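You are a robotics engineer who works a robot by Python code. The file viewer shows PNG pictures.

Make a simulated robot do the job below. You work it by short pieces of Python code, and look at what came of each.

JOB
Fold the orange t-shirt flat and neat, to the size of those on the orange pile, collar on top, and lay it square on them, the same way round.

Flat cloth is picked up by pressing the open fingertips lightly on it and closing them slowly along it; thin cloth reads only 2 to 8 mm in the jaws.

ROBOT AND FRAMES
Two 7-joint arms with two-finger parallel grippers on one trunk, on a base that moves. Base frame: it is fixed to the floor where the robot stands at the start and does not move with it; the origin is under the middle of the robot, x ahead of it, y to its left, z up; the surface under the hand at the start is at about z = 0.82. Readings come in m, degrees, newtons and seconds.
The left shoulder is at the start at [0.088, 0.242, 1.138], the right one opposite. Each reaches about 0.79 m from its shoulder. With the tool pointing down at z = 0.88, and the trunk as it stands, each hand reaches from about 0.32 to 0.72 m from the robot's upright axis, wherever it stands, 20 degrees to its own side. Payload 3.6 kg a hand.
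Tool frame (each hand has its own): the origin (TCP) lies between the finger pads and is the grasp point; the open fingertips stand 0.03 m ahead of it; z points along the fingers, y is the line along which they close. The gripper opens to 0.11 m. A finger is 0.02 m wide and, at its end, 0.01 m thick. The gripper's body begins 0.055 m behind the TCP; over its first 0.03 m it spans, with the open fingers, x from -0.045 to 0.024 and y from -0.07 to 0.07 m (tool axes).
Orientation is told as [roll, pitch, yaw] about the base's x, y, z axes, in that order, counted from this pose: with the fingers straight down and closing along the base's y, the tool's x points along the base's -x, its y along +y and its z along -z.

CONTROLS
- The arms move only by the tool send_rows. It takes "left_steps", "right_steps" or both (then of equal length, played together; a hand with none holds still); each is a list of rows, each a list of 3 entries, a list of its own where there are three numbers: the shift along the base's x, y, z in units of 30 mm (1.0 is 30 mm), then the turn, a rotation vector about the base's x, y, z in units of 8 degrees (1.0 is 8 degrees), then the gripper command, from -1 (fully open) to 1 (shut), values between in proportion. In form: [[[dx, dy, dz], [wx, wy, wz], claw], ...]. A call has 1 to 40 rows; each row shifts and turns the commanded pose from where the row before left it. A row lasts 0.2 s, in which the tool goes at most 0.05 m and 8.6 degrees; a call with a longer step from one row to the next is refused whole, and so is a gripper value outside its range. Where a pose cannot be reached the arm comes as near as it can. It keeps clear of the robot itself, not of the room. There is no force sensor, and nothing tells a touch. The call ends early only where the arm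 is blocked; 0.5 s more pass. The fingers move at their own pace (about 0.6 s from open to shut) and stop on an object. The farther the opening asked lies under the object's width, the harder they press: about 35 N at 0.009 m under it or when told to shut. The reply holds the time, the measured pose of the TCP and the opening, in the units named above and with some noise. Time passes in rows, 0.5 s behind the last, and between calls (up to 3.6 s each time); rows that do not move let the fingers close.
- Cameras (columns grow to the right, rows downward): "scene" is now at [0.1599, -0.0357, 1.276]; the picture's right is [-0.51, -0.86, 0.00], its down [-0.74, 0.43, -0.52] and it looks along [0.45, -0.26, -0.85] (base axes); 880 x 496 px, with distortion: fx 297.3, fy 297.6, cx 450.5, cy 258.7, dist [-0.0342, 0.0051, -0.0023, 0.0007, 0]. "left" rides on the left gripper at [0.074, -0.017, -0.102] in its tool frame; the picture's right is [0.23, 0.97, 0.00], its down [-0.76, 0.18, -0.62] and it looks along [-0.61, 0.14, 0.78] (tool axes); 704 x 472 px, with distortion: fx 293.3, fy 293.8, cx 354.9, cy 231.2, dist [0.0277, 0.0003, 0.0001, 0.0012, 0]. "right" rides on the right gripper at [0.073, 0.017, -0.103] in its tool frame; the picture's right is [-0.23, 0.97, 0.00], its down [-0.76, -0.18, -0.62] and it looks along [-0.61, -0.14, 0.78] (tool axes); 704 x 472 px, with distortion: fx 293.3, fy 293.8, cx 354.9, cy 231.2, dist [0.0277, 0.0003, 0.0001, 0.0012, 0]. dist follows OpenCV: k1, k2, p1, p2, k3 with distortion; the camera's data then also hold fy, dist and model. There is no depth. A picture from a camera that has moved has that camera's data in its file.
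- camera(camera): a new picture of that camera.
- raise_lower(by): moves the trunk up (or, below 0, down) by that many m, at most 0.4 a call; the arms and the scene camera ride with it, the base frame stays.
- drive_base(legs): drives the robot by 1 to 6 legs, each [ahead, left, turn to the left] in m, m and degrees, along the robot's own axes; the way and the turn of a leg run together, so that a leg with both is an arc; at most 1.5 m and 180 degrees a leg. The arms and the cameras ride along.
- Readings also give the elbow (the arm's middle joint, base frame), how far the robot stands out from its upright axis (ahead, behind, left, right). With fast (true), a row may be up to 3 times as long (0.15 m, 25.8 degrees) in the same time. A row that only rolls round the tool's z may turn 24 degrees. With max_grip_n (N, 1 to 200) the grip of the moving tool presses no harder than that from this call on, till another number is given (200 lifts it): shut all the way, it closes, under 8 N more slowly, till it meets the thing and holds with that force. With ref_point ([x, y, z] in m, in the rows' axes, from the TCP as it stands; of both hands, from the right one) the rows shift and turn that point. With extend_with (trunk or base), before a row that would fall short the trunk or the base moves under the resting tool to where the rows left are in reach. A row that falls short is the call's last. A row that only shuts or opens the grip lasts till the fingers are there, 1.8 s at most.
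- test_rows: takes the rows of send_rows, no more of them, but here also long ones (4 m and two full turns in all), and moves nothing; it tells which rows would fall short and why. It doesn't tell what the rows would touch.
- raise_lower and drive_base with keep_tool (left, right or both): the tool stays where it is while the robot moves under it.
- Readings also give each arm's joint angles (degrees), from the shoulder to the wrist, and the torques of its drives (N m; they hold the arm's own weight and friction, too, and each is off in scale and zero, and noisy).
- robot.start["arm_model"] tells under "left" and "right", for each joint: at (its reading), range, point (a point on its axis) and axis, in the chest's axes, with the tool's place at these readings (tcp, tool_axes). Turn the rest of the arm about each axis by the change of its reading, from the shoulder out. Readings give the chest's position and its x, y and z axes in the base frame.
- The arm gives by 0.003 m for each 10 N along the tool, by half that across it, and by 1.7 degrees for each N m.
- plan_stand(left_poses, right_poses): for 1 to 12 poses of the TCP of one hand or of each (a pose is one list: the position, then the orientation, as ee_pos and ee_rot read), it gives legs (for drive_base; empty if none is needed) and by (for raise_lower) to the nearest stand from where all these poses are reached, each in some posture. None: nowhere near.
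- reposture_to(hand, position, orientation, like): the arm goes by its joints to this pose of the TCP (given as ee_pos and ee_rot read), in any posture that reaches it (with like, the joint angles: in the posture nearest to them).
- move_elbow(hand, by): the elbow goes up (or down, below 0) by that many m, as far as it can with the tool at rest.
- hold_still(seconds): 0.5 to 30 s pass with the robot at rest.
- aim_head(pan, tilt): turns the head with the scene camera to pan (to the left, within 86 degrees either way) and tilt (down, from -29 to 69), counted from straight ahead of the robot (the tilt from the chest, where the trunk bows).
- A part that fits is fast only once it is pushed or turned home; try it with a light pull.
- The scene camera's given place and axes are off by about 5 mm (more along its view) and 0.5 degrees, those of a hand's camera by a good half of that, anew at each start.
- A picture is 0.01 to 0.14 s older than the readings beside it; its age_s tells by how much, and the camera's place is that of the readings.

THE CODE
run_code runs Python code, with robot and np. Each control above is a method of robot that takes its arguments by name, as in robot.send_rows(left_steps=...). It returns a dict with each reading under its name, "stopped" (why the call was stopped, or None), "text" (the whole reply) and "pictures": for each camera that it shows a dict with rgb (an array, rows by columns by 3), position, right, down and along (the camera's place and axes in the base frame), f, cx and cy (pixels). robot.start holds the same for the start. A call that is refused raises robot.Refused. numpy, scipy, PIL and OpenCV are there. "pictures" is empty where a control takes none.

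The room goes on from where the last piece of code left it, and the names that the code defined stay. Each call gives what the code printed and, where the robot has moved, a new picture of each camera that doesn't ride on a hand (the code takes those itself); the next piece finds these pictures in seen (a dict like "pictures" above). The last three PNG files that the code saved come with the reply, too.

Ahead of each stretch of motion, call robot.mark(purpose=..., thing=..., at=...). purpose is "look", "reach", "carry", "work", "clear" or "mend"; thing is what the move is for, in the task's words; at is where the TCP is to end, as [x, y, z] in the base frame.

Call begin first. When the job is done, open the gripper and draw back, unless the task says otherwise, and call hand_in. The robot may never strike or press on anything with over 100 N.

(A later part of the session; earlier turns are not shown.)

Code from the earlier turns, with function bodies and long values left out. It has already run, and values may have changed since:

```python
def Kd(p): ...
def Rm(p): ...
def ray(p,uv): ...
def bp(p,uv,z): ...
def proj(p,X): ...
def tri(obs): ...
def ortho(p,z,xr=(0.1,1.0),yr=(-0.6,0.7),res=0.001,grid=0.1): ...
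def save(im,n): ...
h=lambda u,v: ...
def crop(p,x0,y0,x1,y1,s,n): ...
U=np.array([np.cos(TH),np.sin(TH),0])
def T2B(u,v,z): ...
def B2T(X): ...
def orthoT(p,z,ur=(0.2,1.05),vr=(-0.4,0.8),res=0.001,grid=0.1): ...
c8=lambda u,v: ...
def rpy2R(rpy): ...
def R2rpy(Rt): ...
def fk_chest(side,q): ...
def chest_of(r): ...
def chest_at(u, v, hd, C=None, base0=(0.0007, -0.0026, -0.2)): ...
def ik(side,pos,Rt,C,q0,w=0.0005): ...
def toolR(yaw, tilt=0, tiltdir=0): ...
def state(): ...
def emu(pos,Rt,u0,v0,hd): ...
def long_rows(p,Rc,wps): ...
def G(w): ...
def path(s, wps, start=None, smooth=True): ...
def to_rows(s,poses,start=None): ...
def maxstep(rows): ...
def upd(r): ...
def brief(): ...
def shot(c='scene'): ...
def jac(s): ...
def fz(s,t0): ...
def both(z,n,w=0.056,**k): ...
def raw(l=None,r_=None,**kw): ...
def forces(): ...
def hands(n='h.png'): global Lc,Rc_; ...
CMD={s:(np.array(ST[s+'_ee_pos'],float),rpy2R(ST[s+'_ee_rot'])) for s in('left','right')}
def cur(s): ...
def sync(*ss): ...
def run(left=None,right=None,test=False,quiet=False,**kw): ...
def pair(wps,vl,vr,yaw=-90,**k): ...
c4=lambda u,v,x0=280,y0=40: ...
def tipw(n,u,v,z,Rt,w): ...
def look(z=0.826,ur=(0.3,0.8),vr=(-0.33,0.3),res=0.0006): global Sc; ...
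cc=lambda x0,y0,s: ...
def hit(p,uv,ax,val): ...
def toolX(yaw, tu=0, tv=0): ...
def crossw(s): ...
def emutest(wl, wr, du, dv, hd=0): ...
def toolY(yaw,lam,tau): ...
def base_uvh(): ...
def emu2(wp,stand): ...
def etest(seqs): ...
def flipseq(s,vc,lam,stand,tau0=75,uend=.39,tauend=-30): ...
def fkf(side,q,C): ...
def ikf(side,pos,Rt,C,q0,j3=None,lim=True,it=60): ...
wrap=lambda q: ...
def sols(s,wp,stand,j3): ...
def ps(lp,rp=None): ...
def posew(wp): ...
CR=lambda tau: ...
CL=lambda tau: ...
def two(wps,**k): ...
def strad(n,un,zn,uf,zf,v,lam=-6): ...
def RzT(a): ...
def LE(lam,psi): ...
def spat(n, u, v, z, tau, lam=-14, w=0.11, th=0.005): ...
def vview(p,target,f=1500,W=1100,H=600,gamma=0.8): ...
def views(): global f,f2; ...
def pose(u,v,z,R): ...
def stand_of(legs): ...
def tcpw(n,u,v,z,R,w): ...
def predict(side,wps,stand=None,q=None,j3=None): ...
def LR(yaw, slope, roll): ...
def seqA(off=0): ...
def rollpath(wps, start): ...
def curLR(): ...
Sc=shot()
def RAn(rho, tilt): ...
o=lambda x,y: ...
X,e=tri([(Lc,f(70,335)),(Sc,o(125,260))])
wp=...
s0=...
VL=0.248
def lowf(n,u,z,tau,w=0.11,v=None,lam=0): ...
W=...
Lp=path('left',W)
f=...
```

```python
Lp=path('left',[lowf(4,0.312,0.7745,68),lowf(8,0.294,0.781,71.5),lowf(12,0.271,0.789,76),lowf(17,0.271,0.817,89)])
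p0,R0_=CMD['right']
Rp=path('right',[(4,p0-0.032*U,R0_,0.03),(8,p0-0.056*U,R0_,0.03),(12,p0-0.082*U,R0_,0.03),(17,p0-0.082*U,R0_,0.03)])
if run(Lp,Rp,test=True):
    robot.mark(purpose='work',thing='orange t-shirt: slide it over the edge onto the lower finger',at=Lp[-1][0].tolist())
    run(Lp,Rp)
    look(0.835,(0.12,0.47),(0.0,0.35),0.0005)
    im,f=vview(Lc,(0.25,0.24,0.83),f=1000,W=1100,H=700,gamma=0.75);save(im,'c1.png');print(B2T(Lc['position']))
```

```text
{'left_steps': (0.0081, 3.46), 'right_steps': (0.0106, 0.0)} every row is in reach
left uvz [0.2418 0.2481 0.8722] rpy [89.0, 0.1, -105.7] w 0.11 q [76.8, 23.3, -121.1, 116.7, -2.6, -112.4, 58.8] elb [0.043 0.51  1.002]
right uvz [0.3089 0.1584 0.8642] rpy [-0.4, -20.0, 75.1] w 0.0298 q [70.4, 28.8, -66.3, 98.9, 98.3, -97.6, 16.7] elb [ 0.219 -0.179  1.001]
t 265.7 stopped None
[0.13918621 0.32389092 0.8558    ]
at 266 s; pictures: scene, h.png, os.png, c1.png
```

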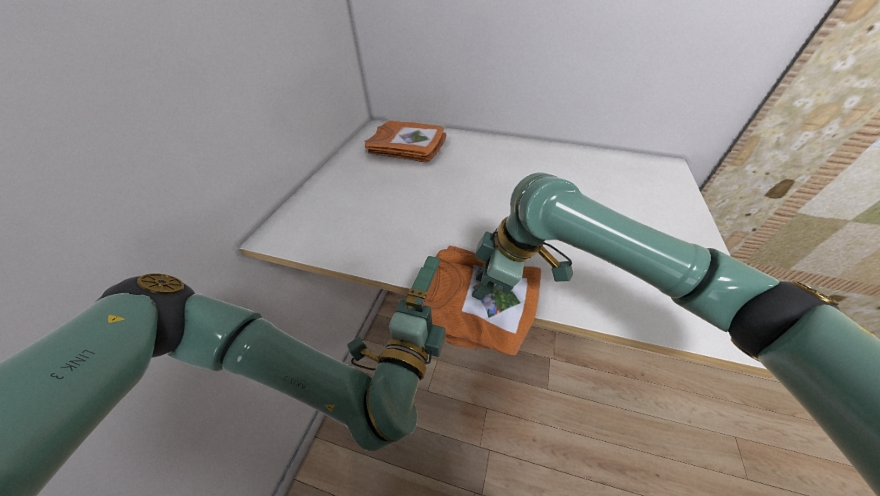

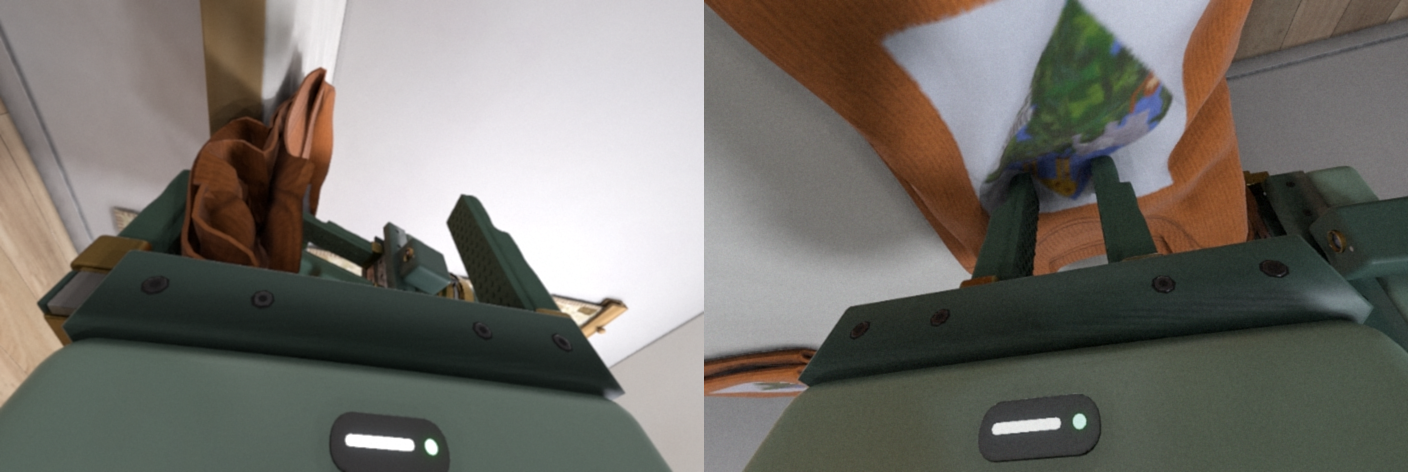

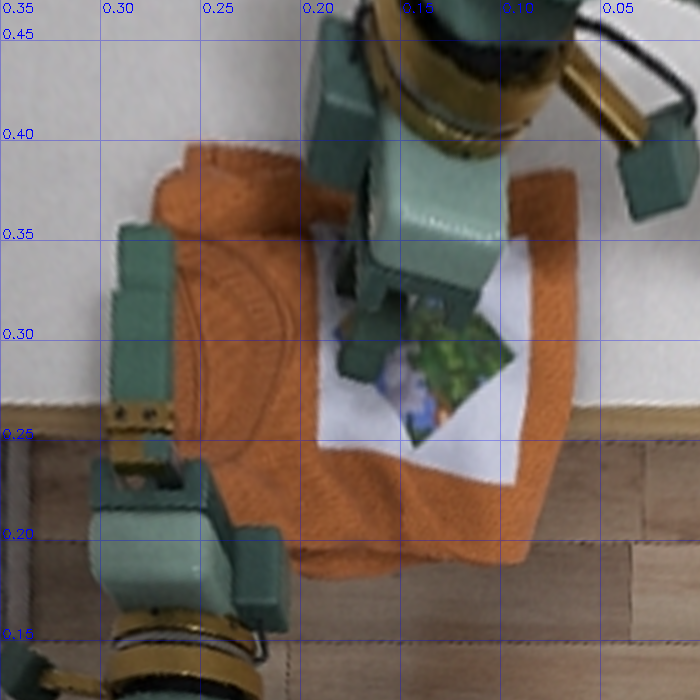

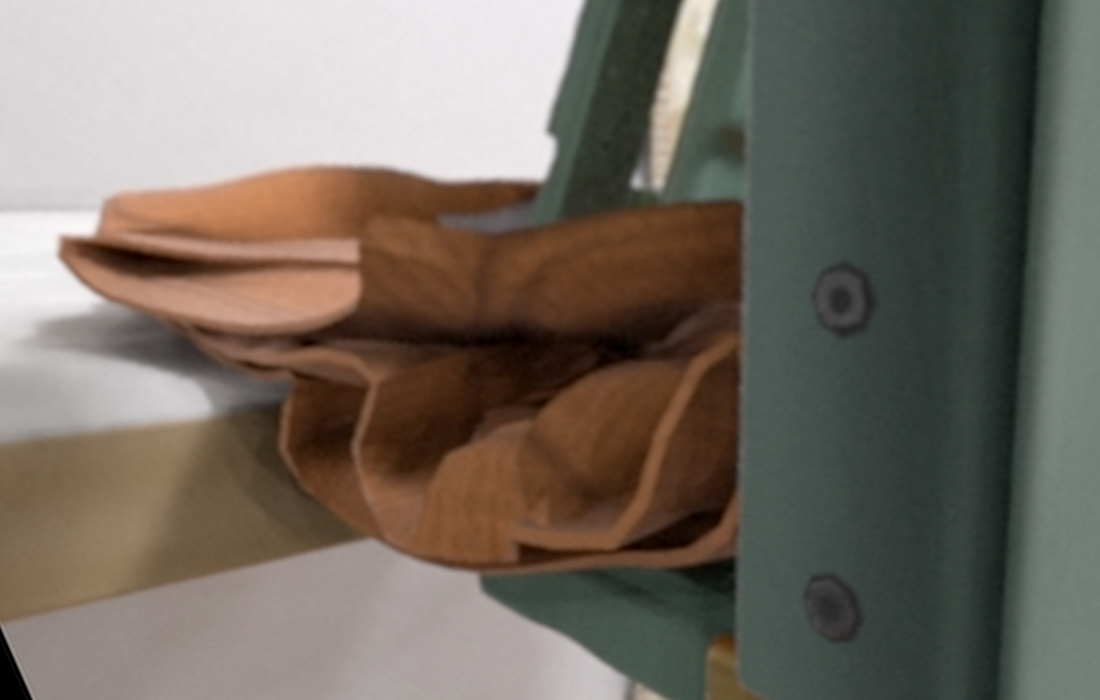

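```python
for n,xy in[('o1',(295,385)),('o2',(283,450)),('o3',(380,545)),('o4',(480,570)),('o5',(700,555)),('o6',(738,520)),('i1',(372,382)),('i2',(355,460)),('i3',(515,558)),('i4',(615,540)),('i5',(690,380)),('i6',(738,335)),('collar tip',(360,240)),('sh',(490,235)),('sh2',(735,205))]:
    print(n,[hit(Lc,f(*xy),1,vv).round(3)[[0,2]] for vv in(0.262,0.275)])
crop(Lc,150,50,360,290,5,'c1.png');crop(Sc,380,235,560,375,6,'c2.png');crop(Rc_,420,40,660,280,4,'c3.png')
```

```text
o1 [array([0.289, 0.821]), array([0.257, 0.828])]
o2 [array([0.295, 0.809]), array([0.262, 0.819])]
o3 [array([0.261, 0.803]), array([0.235, 0.814])]
o4 [array([0.235, 0.808]), array([0.215, 0.818])]
o5 [array([0.199, 0.821]), array([0.186, 0.829])]
o6 [array([0.194, 0.826]), array([0.183, 0.832])]
i1 [array([0.262, 0.826]), array([0.236, 0.832])]
i2 [array([0.268, 0.814]), array([0.241, 0.822])]
i3 [array([0.228, 0.812]), array([0.209, 0.821])]
i4 [array([0.21 , 0.819]), array([0.195, 0.827])]
i5 [array([0.2  , 0.837]), array([0.188, 0.841])]
i6 [array([0.195, 0.842]), array([0.183, 0.845])]
collar tip [array([0.264, 0.846]), array([0.238, 0.848])]
sh [array([0.232, 0.848]), array([0.212, 0.85 ])]
sh2 [array([0.196, 0.853]), array([0.184, 0.853])]
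at 266 s; pictures: c1.png, c2.png, c3.png
```

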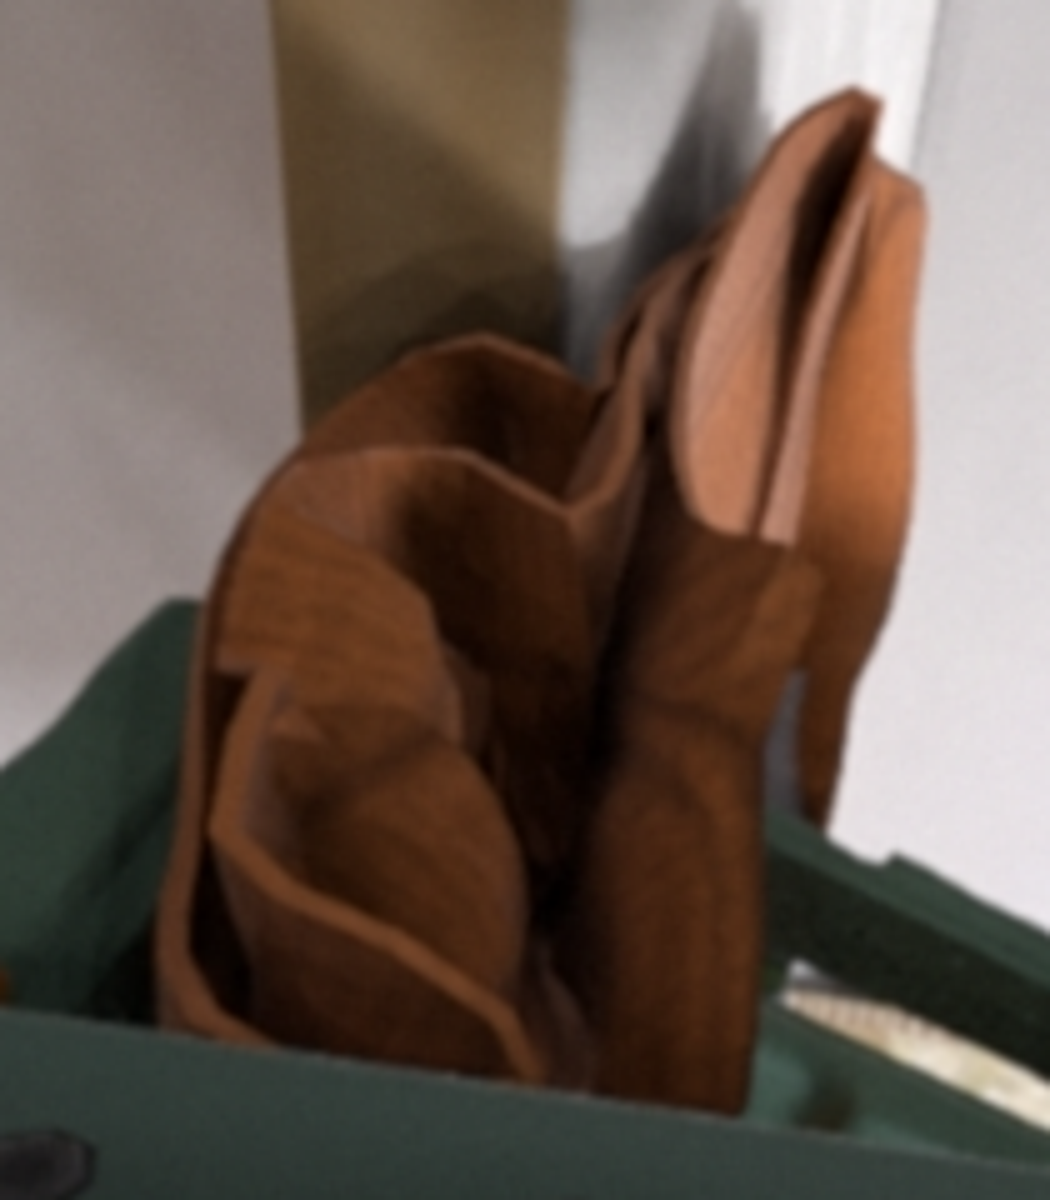

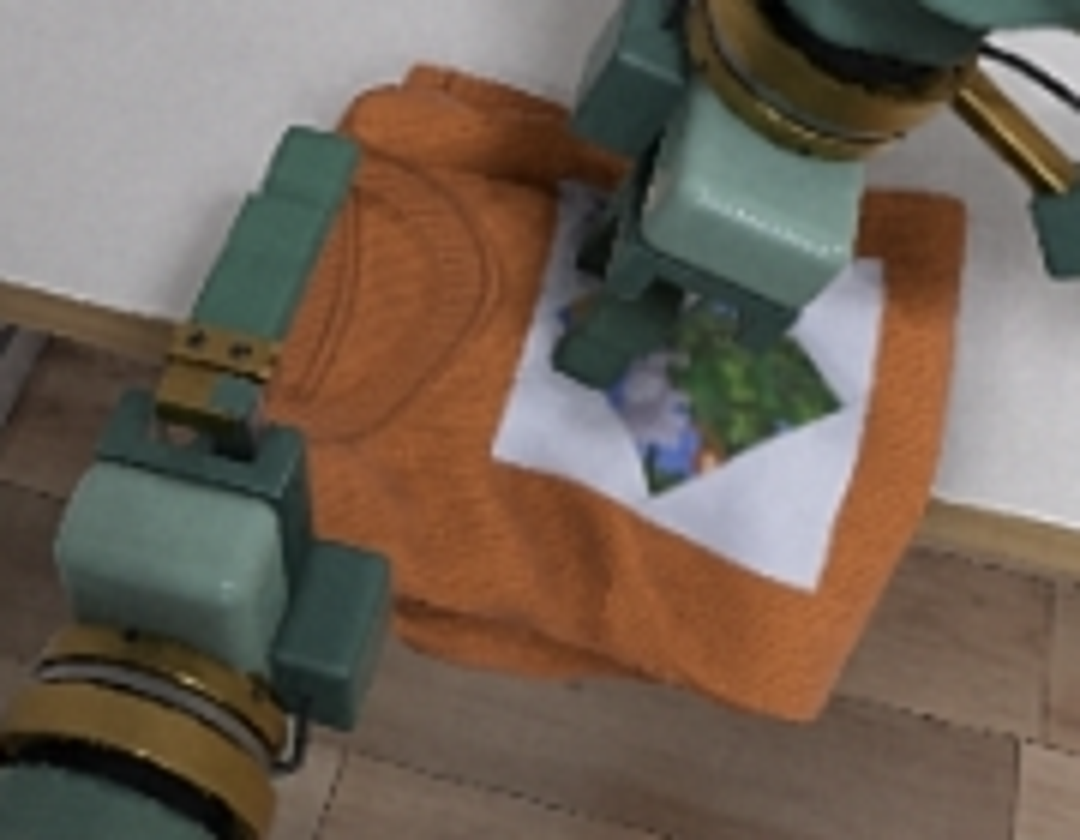

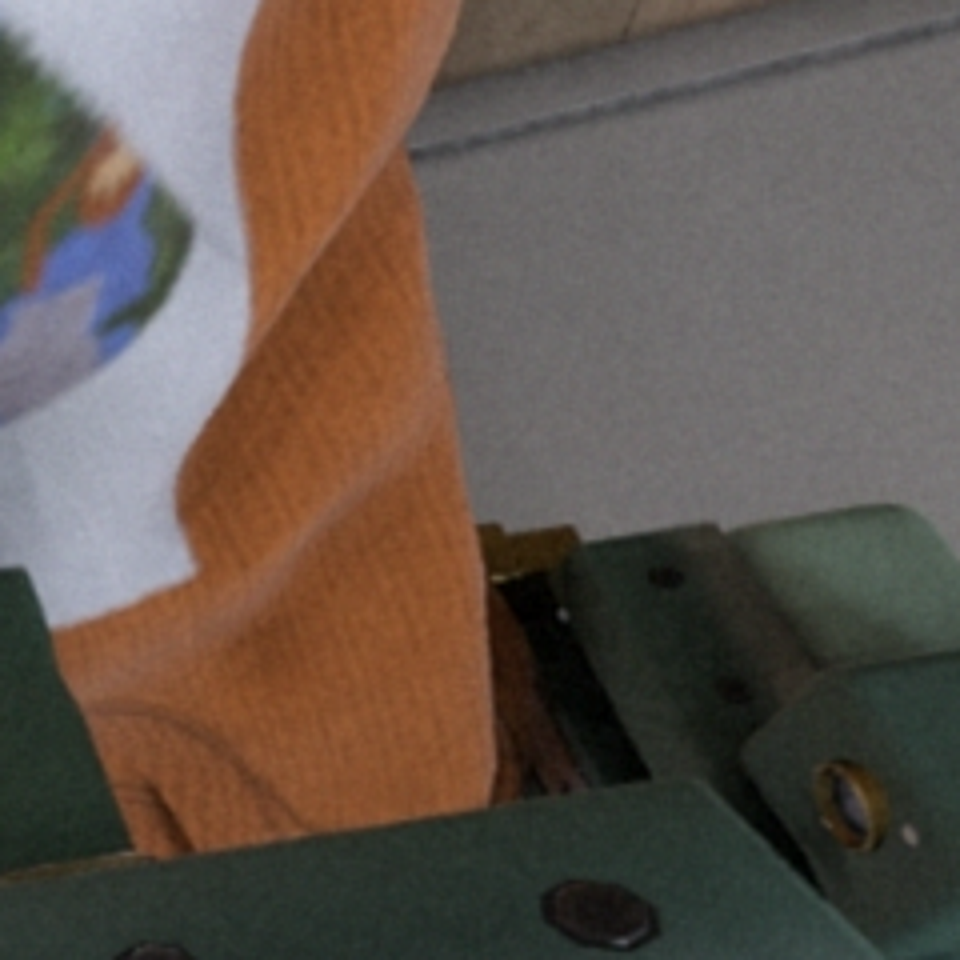

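```python
s0=curLR();print(np.round(s0,3))
wp=[(4,0.225,0.252,0.835,-5,0,90,0.11),(8,0.195,0.28,0.80,-22,4,105,0.07),(15,0.208,0.308,0.765,-42,12,222,0.04),(24,0.250,0.292,0.725,-55,22,350,0.04),(26,0.257,0.284,0.721,-55,22,352,0.04)]
Lp=rollpath(wp,s0);print(maxstep(to_rows('left',Lp)))
predict('left',[tipw(0,*b[1:4],LR(*b[4:7]),0) for b in wp])
if run(Lp,test=True):
    robot.mark(purpose='mend',thing='orange t-shirt: corner of the side panel that sprang open',at=Lp[-1][0].tolist())
    run(Lp,fast=True);s0=list(wp[-1][1:])
    look(0.80,(0.12,0.47),(0.0,0.35),0.0005)
    im,f=vview(Lc,(0.265,0.25,0.735),f=1100,W=1100,H=900,gamma=0.75);save(im,'c1.png');print(B2T(Lc['position']))
```

```text
[ 0.272  0.248  0.872  0.     1.    90.     0.11 ]
(np.float64(0.0199), np.float64(20.96))
left [0.195 0.255 0.835] [  72.   25. -129.  117.  -13. -114.   64.] 0.0001 [0.024 0.52  0.983]
left [0.167 0.291 0.802] [  81.   34. -144.  116.  -36.  -93.   54.] 0.0 [0.007 0.564 1.022]
left [0.186 0.328 0.771] [  88.   41. -146.  104.  -71.  -59.  -51.] 0.0 [-0.008  0.591  1.058]
left [0.234 0.315 0.736] [  90.   30. -146.   88.  -92.  -45. -159.] 0.0002 [0.037 0.554 1.063]
left [0.241 0.307 0.732] [  89.   29. -146.   86.  -91.  -45. -161.] 0.0 [0.041 0.547 1.058]
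{'left_steps': (0.0199, 20.96)} every row is in reach
left uvz [0.2412 0.3064 0.7324] rpy [-19.0, -66.8, -50.1] w 0.0398 q [77.0, 38.9, -121.8, 86.0, -123.1, -28.9, -151.5] elb [-0.011  0.574  1.018]
right uvz [0.3087 0.1582 0.8645] rpy [-0.3, -20.0, 75.1] w 0.0298 q [70.3, 28.8, -66.3, 98.9, 98.4, -97.5, 16.7] elb [ 0.22  -0.179  1.002]
t 271.4 stopped None
[0.14913506 0.39208125 0.7043    ]
at 271 s; pictures: scene, h.png, os.png, c1.png
```

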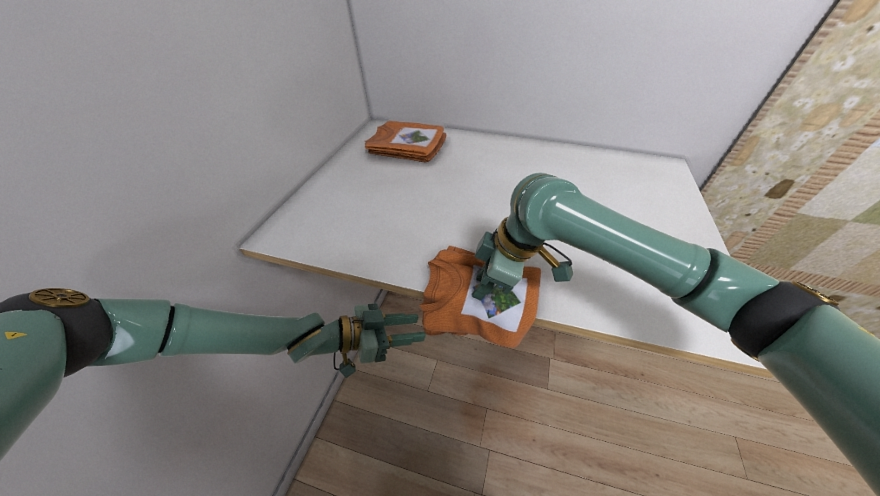

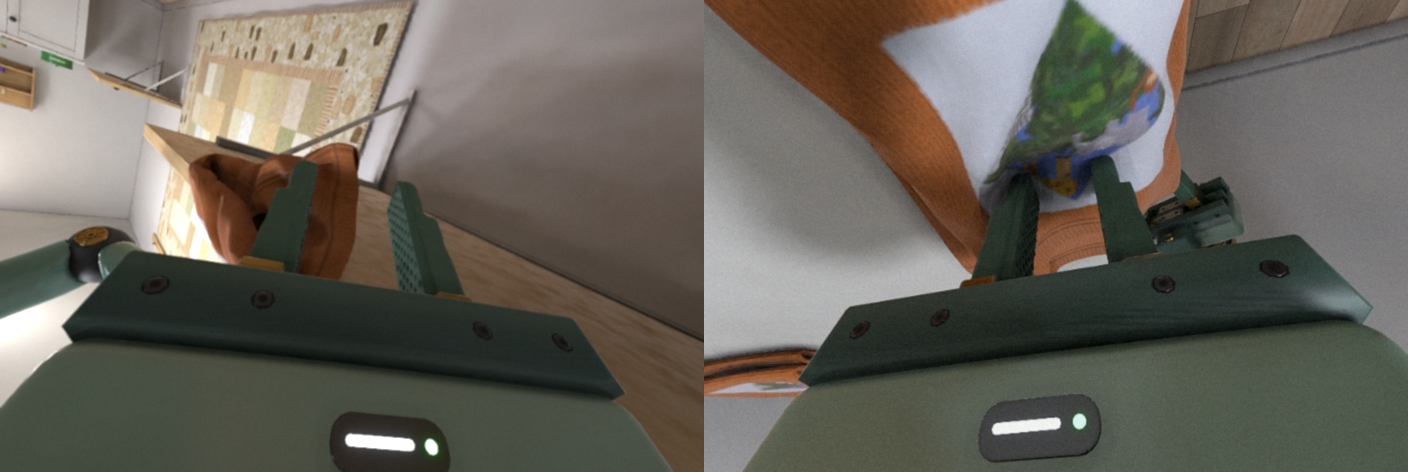

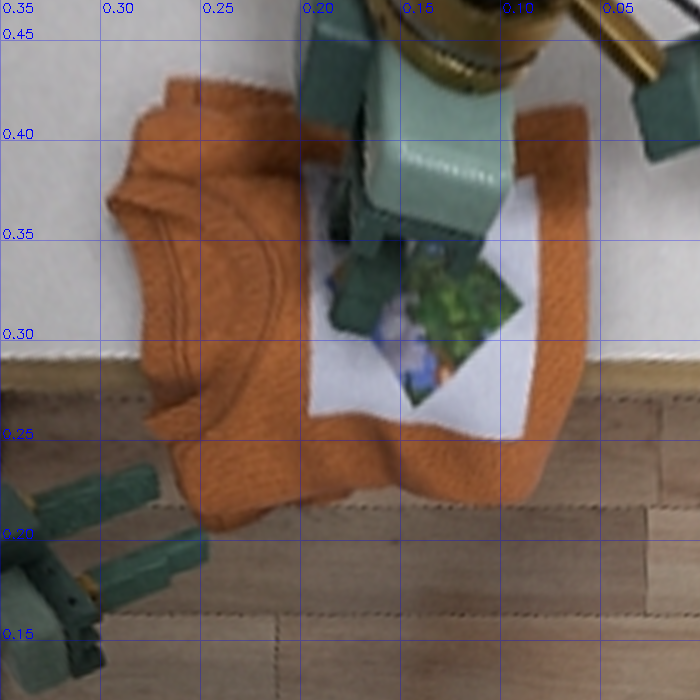

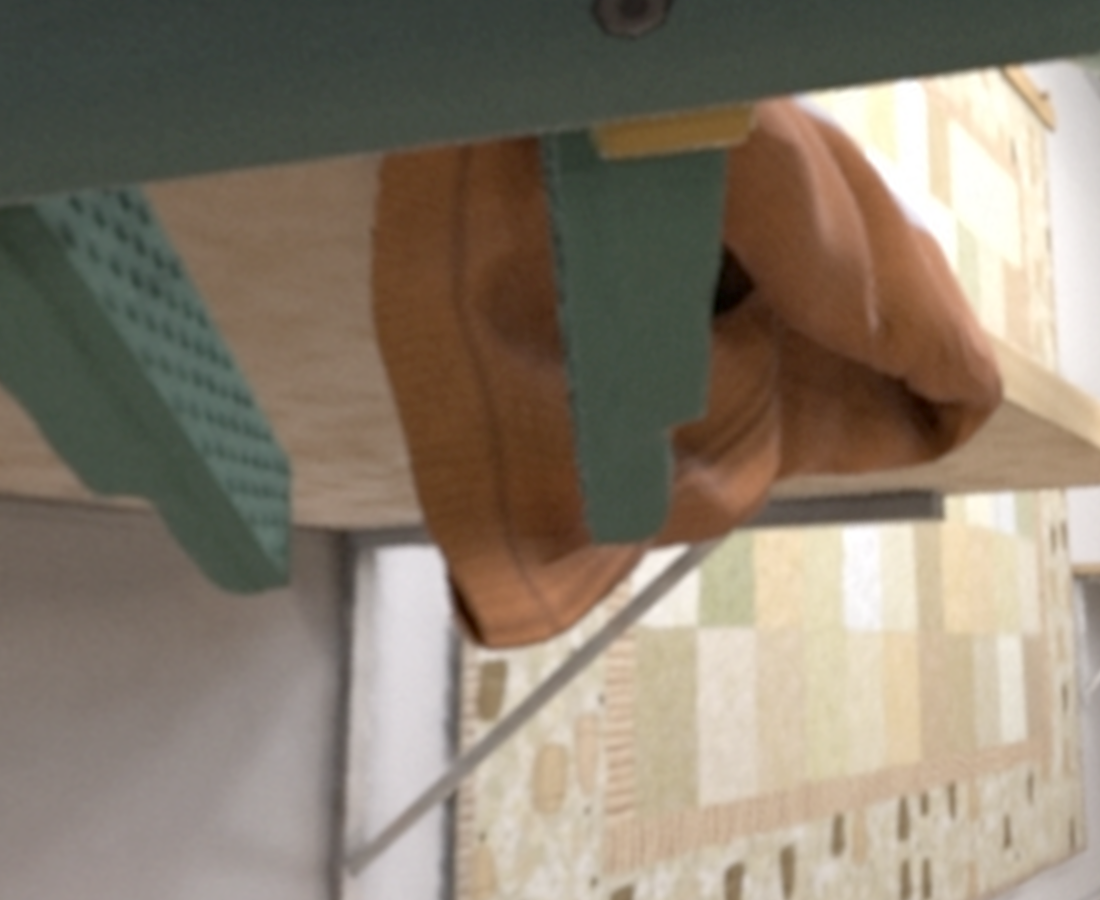

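```python
o=lambda x,y:proj(Sc,T2B(0.47-y*0.0005,0.35-x*0.0005,0.80)[None])[0]
for xy in[(205,528),(215,531)]:
    X,e=tri([(Lc,f(483,645)),(Sc,o(*xy))]);print(B2T(X).round(4),e)
for xy in[(483,645),(450,570),(410,450),(372,270),(555,635),(635,560)]: print(xy,hit(Lc,f(*xy),0,0.272).round(3))
crop(Sc,400,290,480,350,12,'c2.png')
```

```text
[0.2563 0.2722 0.7016] [np.float64(0.0026), np.float64(0.0026)]
[0.2572 0.2681 0.7005] [np.float64(0.005), np.float64(0.005)]
(483, 645) [0.272 0.259 0.703]
(450, 570) [0.272 0.266 0.714]
(410, 450) [0.272 0.276 0.732]
(372, 270) [0.272 0.284 0.759]
(555, 635) [0.272 0.24  0.704]
(635, 560) [0.272 0.215 0.719]
at 271 s; pictures: c2.png
```

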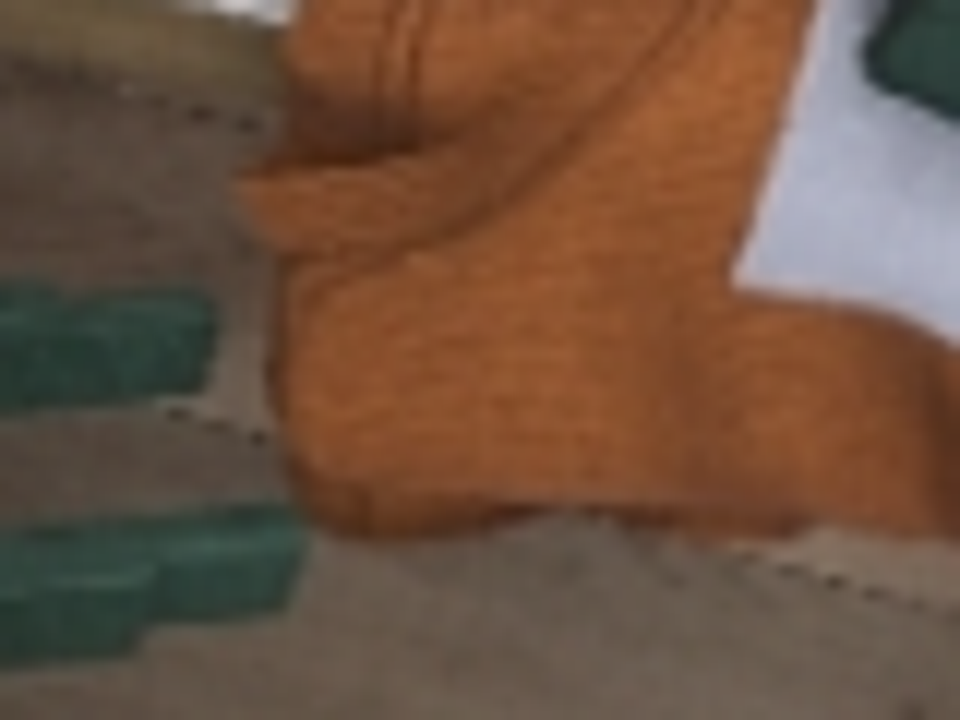

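```python
g=(0.270,0.254,0.7095)
wp=[(4,*g,-55,22,352,0.036),(9,g[0]+0.001,g[1]-0.001,g[2],-55,22,352,0.0)]
Lp=rollpath(wp,s0);run(Lp);s0=list(wp[-1][1:]);print(s0)
hands()
im,f=vview(Lc,(0.265,0.25,0.725),f=1300,W=1100,H=800,gamma=0.75);save(im,'c1.png')
```

```text
left uvz [0.2553 0.2762 0.7203] rpy [-19.5, -66.8, -49.7] w 0.0026 q [74.1, 33.7, -119.2, 81.9, -122.1, -27.0, -153.0] elb [0.003 0.552 1.001]
right uvz [0.3086 0.1583 0.8645] rpy [-0.3, -20.0, 75.1] w 0.0298 q [70.3, 28.8, -66.3, 98.9, 98.4, -97.5, 16.7] elb [ 0.22  -0.179  1.002]
t 274.5 stopped None
[0.271, 0.253, 0.7095, -55, 22, 352, 0.0]
at 275 s; pictures: scene, h.png, c1.png
```

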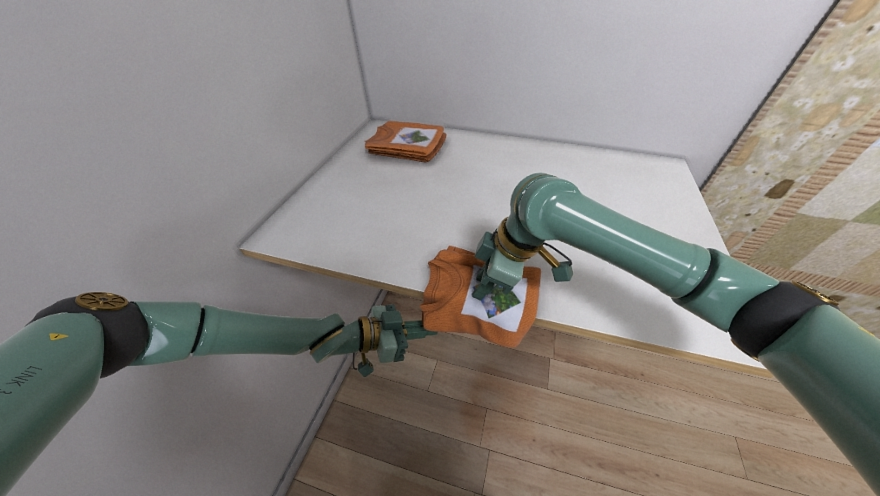

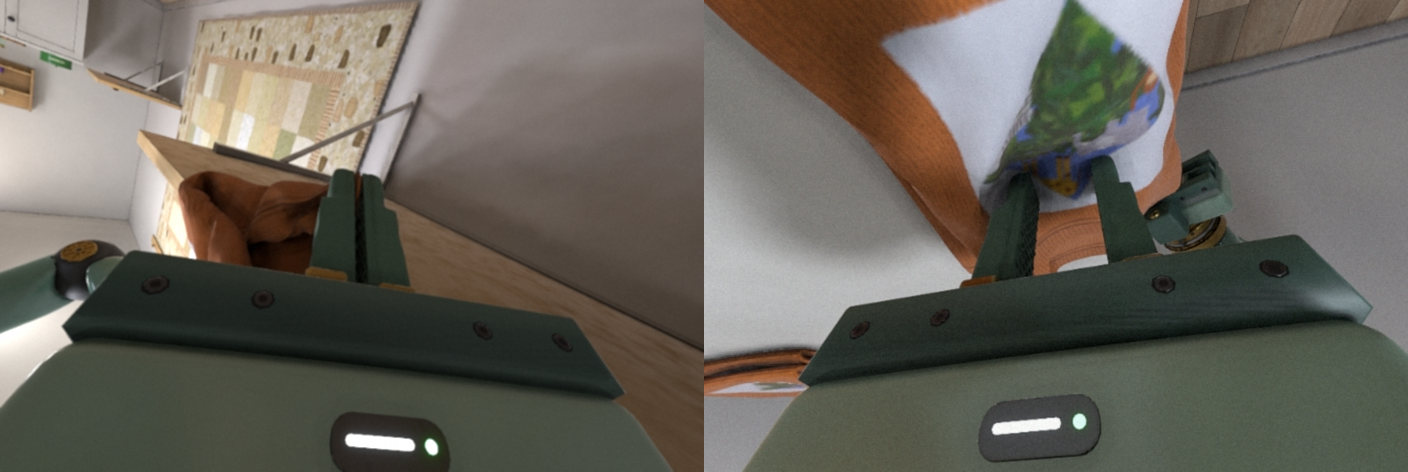

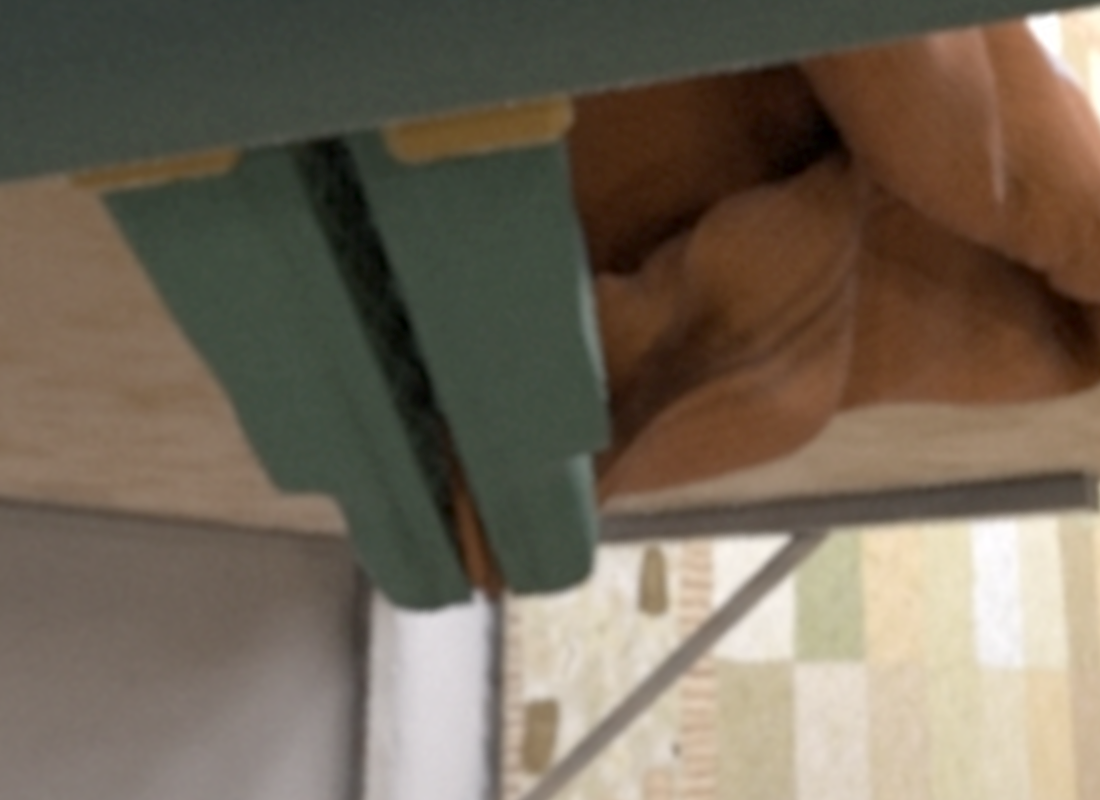

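```python
wp=[(10,0.252,0.256,0.722,-55,16,291,0),(19,0.257,0.261,0.742,-54,8,228,0),(27,0.270,0.264,0.764,-53,2,184,0),(32,0.258,0.266,0.788,-52,2,174,0)]
Lp=rollpath(wp,s0)
if run(Lp,test=True) and maxstep(to_rows('left',Lp))[1]<8.55:
    robot.mark(purpose='mend',thing='orange t-shirt: fold the side panel in, wider',at=Lp[-1][0].tolist())
    run(Lp);s0=list(wp[-1][1:])
    look(0.80,(0.12,0.47),(0.0,0.35),0.0005)
    im,f=vview(Lc,(0.262,0.23,0.79),f=1000,W=1100,H=900,gamma=0.75);save(im,'c1.png');print(B2T(Lc['position']))
```

```text
{'left_steps': (0.0073, 8.14)} every row is in reach
left uvz [0.2396 0.2899 0.7888] rpy [70.2, 83.7, -177.1] w 0.0026 q [76.9, 38.6, -124.5, 89.0, -101.4, -52.4, 18.7] elb [-0.01   0.573  1.016]
right uvz [0.3084 0.1585 0.8644] rpy [-0.3, -20.0, 75.1] w 0.0298 q [70.4, 28.8, -66.3, 98.9, 98.5, -97.6, 16.8] elb [ 0.22  -0.179  1.001]
t 281.3 stopped None
[0.19740847 0.38515174 0.8631    ]
at 282 s; pictures: scene, h.png, os.png, c1.png
```

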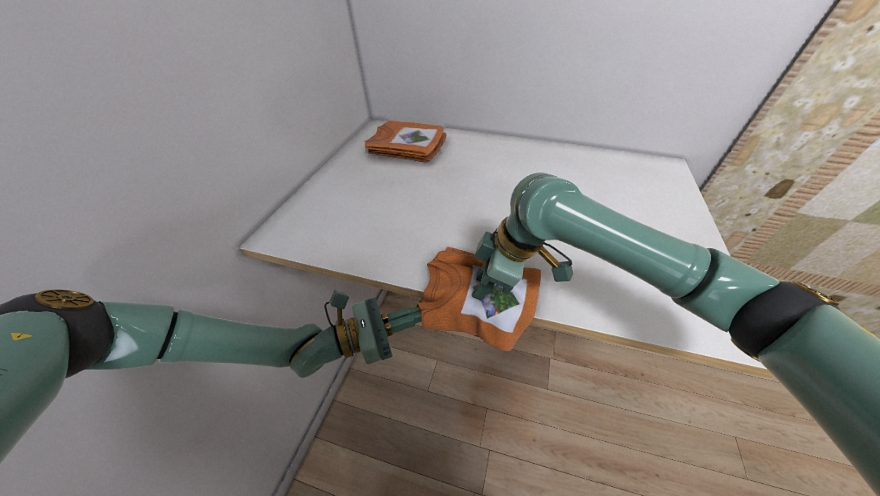

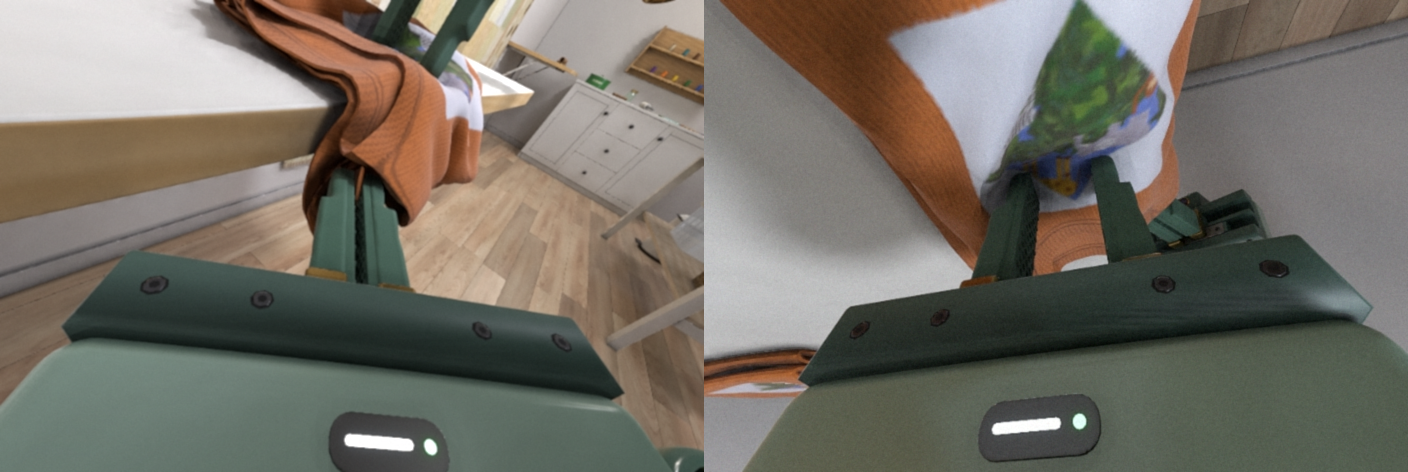

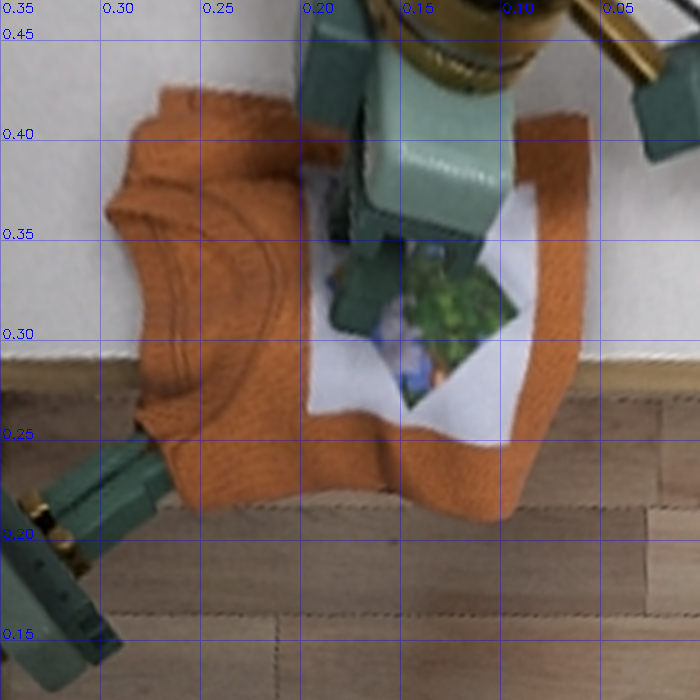

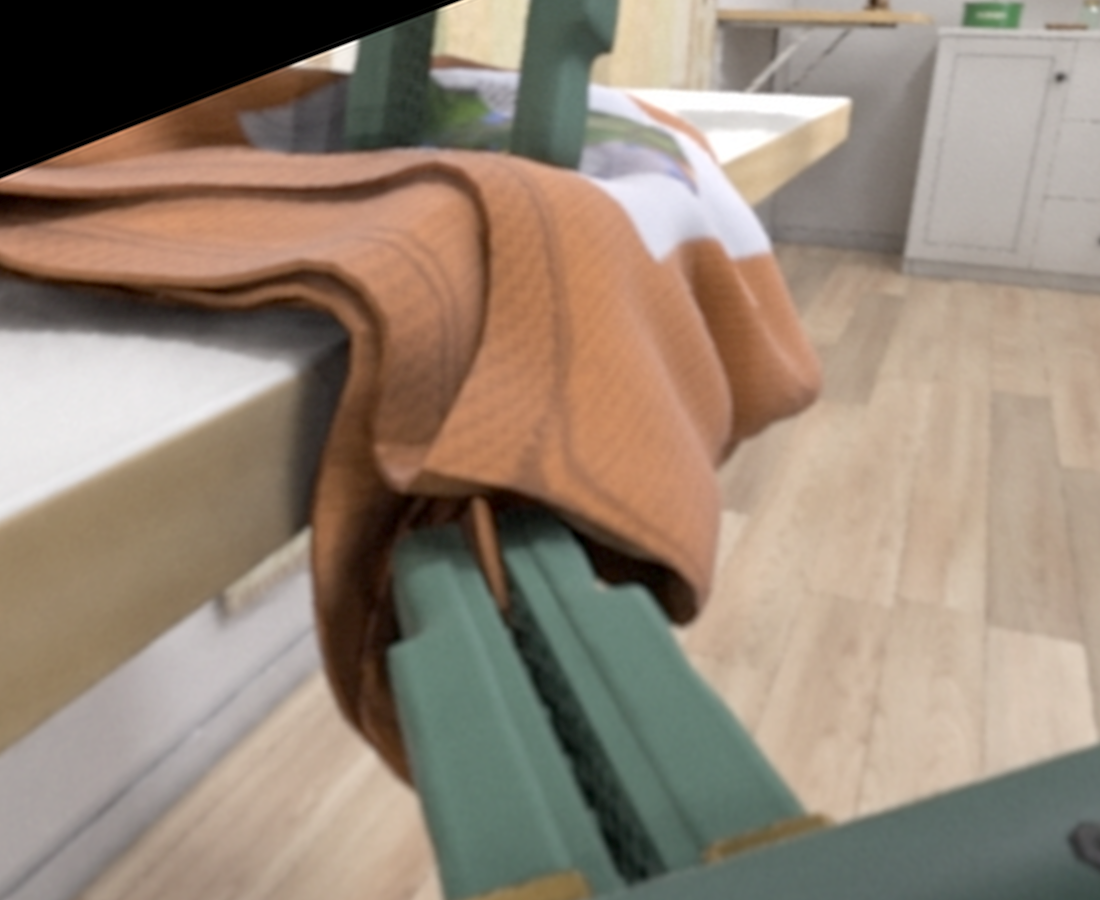

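```python
wp=[(5,0.250,0.264,0.812,-52,6,148,0),(10,0.259,0.263,0.836,-51,12,118,0),(15,0.285,0.263,0.839,-50,16,97,0)]
Lp=rollpath(wp,s0)
if run(Lp,test=True) and maxstep(to_rows('left',Lp))[1]<8.55:
    run(Lp);s0=list(wp[-1][1:])
    look(0.825,(0.12,0.47),(0.0,0.35),0.0005)
    im,f=vview(Lc,(0.285,0.24,0.83),f=1000,W=1100,H=800,gamma=0.75);save(im,'c1.png');print(B2T(Lc['position']))
```

```text
{'left_steps': (0.0072, 6.98)} every row is in reach
left uvz [0.2661 0.2854 0.8471] rpy [73.9, 7.0, -157.2] w 0.0026 q [90.9, 42.7, -123.3, 103.6, -91.2, -24.0, 78.1] elb [-0.006  0.593  1.079]
right uvz [0.3084 0.1585 0.8645] rpy [-0.3, -20.0, 75.1] w 0.0298 q [70.3, 28.8, -66.3, 98.9, 98.4, -97.5, 16.7] elb [ 0.22  -0.179  1.002]
t 284.9 stopped None
[0.25831335 0.41219644 0.8671    ]
at 285 s; pictures: scene, h.png, os.png, c1.png
```

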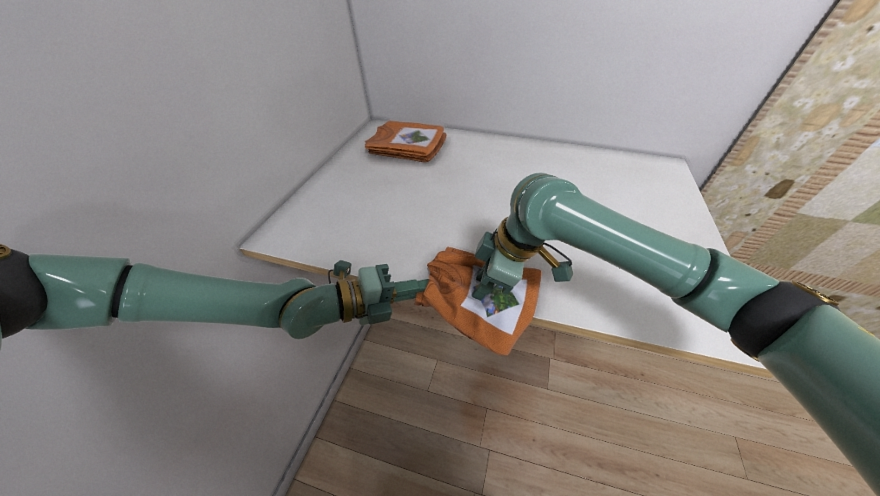

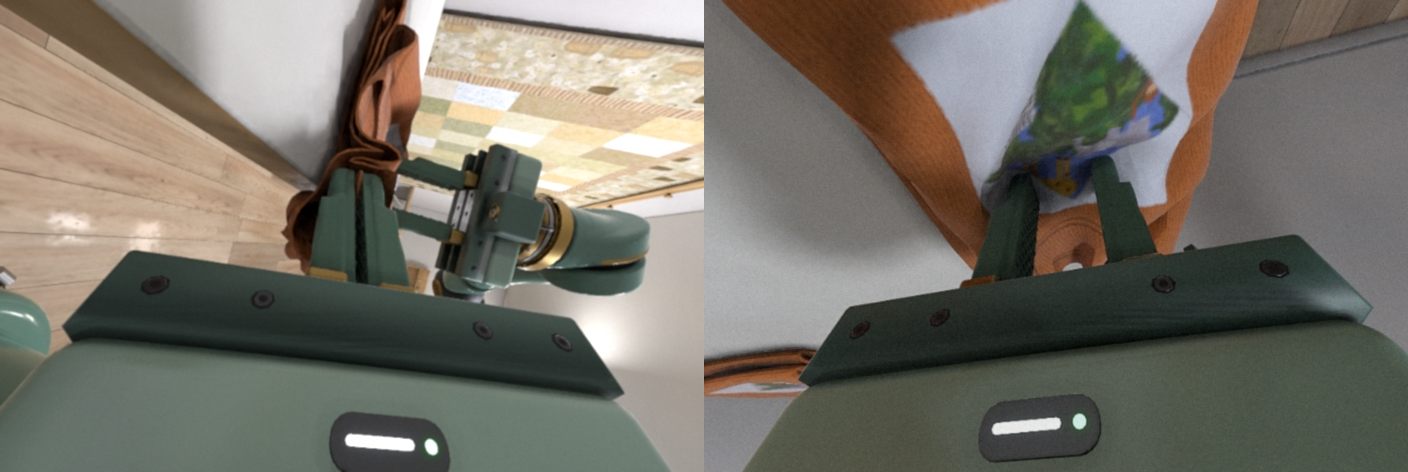

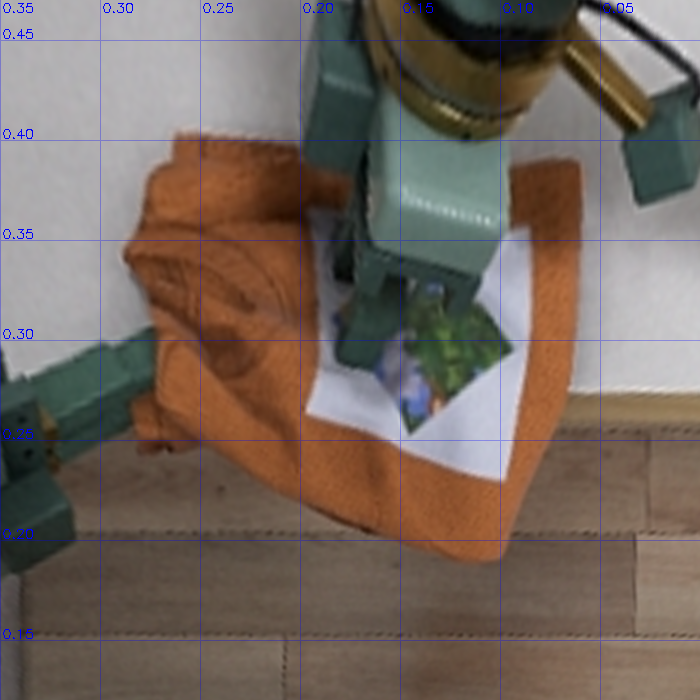

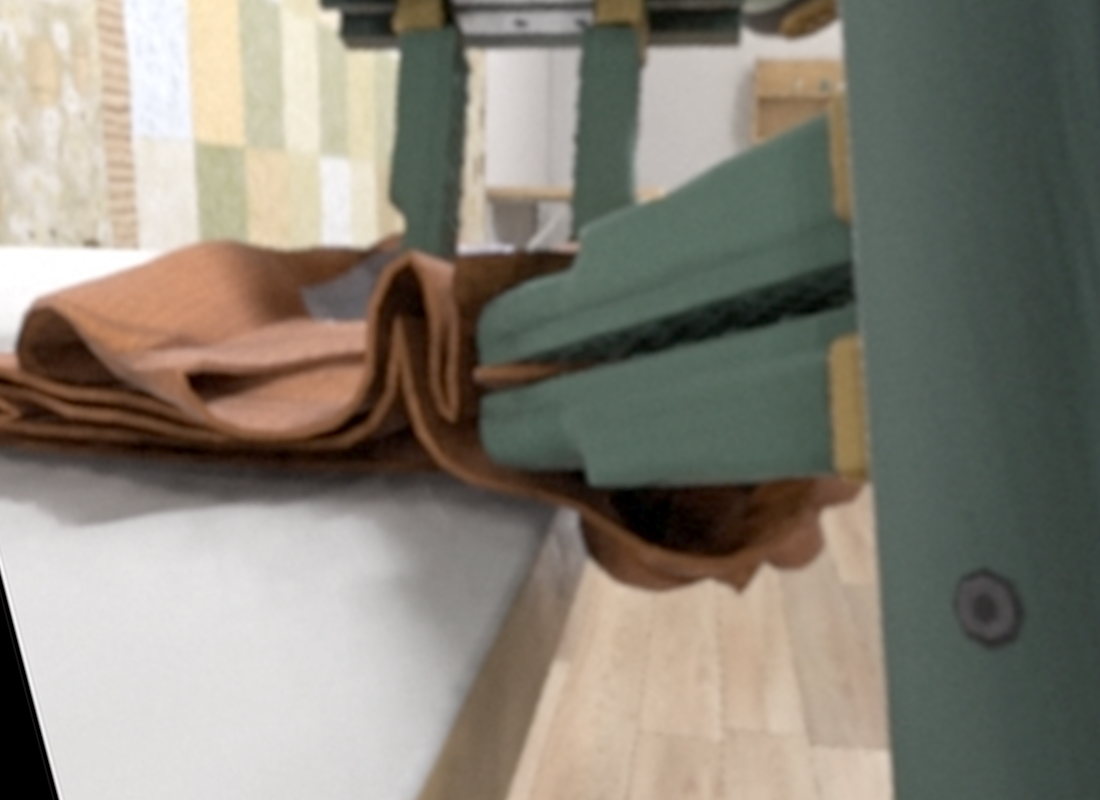

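```python
wp=[(6,0.311,0.262,0.8385,-50,16,92,0),(8,0.311,0.262,0.8425,-50,16,92,0.012),(13,0.308,0.294,0.843,-48,16,92,0.012),(17,0.275,0.305,0.862,-36,18,90,0.012),(22,0.245,0.275,0.875,-15,22,90,0.04)]
Lp=rollpath(wp,s0)
for i in range(6,8): Lp[i]=(Lp[i][0],Lp[i][1],[0.006,0.012][i-6])
p0,R0_=CMD['right']
Rp=path('right',[(6,p0+0.037*U,R0_,0.03),(22,p0+0.037*U,R0_,0.03)])
predict('left',[tipw(0,*b[1:4],LR(*b[4:7]),0) for b in wp])
if run(Lp,Rp,test=True):
    robot.mark(purpose='clear',thing='orange t-shirt: let go of the side panel',at=Lp[-1][0].tolist())
    run(Lp,Rp);s0=list(wp[-1][1:])
    look(0.835,(0.16,0.51),(0.0,0.35),0.0005)
    im,f=vview(Lc,(0.31,0.235,0.835),f=1400,W=1100,H=800,gamma=0.75);save(im,'c1.png');print(B2T(Lc['position']))
```

```text
left [0.292 0.284 0.847] [  92.   38. -124.   98.  -95.  -25.   91.] 0.0001 [0.014 0.581 1.082]
left [0.292 0.284 0.851] [  93.   39. -124.   99.  -95.  -25.   91.] 0.0 [0.013 0.582 1.084]
left [0.289 0.315 0.851] [  94.   42. -126.   99.  -98.  -27.   95.] 0.0 [-1.000e-03  5.940e-01  1.091e+00]
left [0.252 0.322 0.871] [  93.   51. -123.  116.  -46.  -29.   45.] 0.0001 [-0.04   0.619  1.092]
left [0.218 0.282 0.886] [  91.   41. -122.  133.    3.  -77.   36.] 0.0 [0.004 0.588 1.077]
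{'left_steps': (0.0144, 5.58), 'right_steps': (0.0089, 0.0)} every row is in reach
left uvz [0.2193 0.2828 0.886 ] rpy [67.7, -0.1, -120.7] w 0.0403 q [89.1, 42.1, -119.7, 132.4, 2.5, -74.3, 32.8] elb [-0.004  0.59   1.073]
right uvz [0.344  0.1584 0.8644] rpy [-0.2, -20.0, 75.1] w 0.0295 q [71.7, 26.7, -64.8, 89.9, 99.8, -97.2, 9.6] elb [ 0.224 -0.168  1.007]
t 290.3 stopped None
[0.14063483 0.38227175 0.9079    ]
at 290 s; pictures: scene, h.png, os.png, c1.png
```

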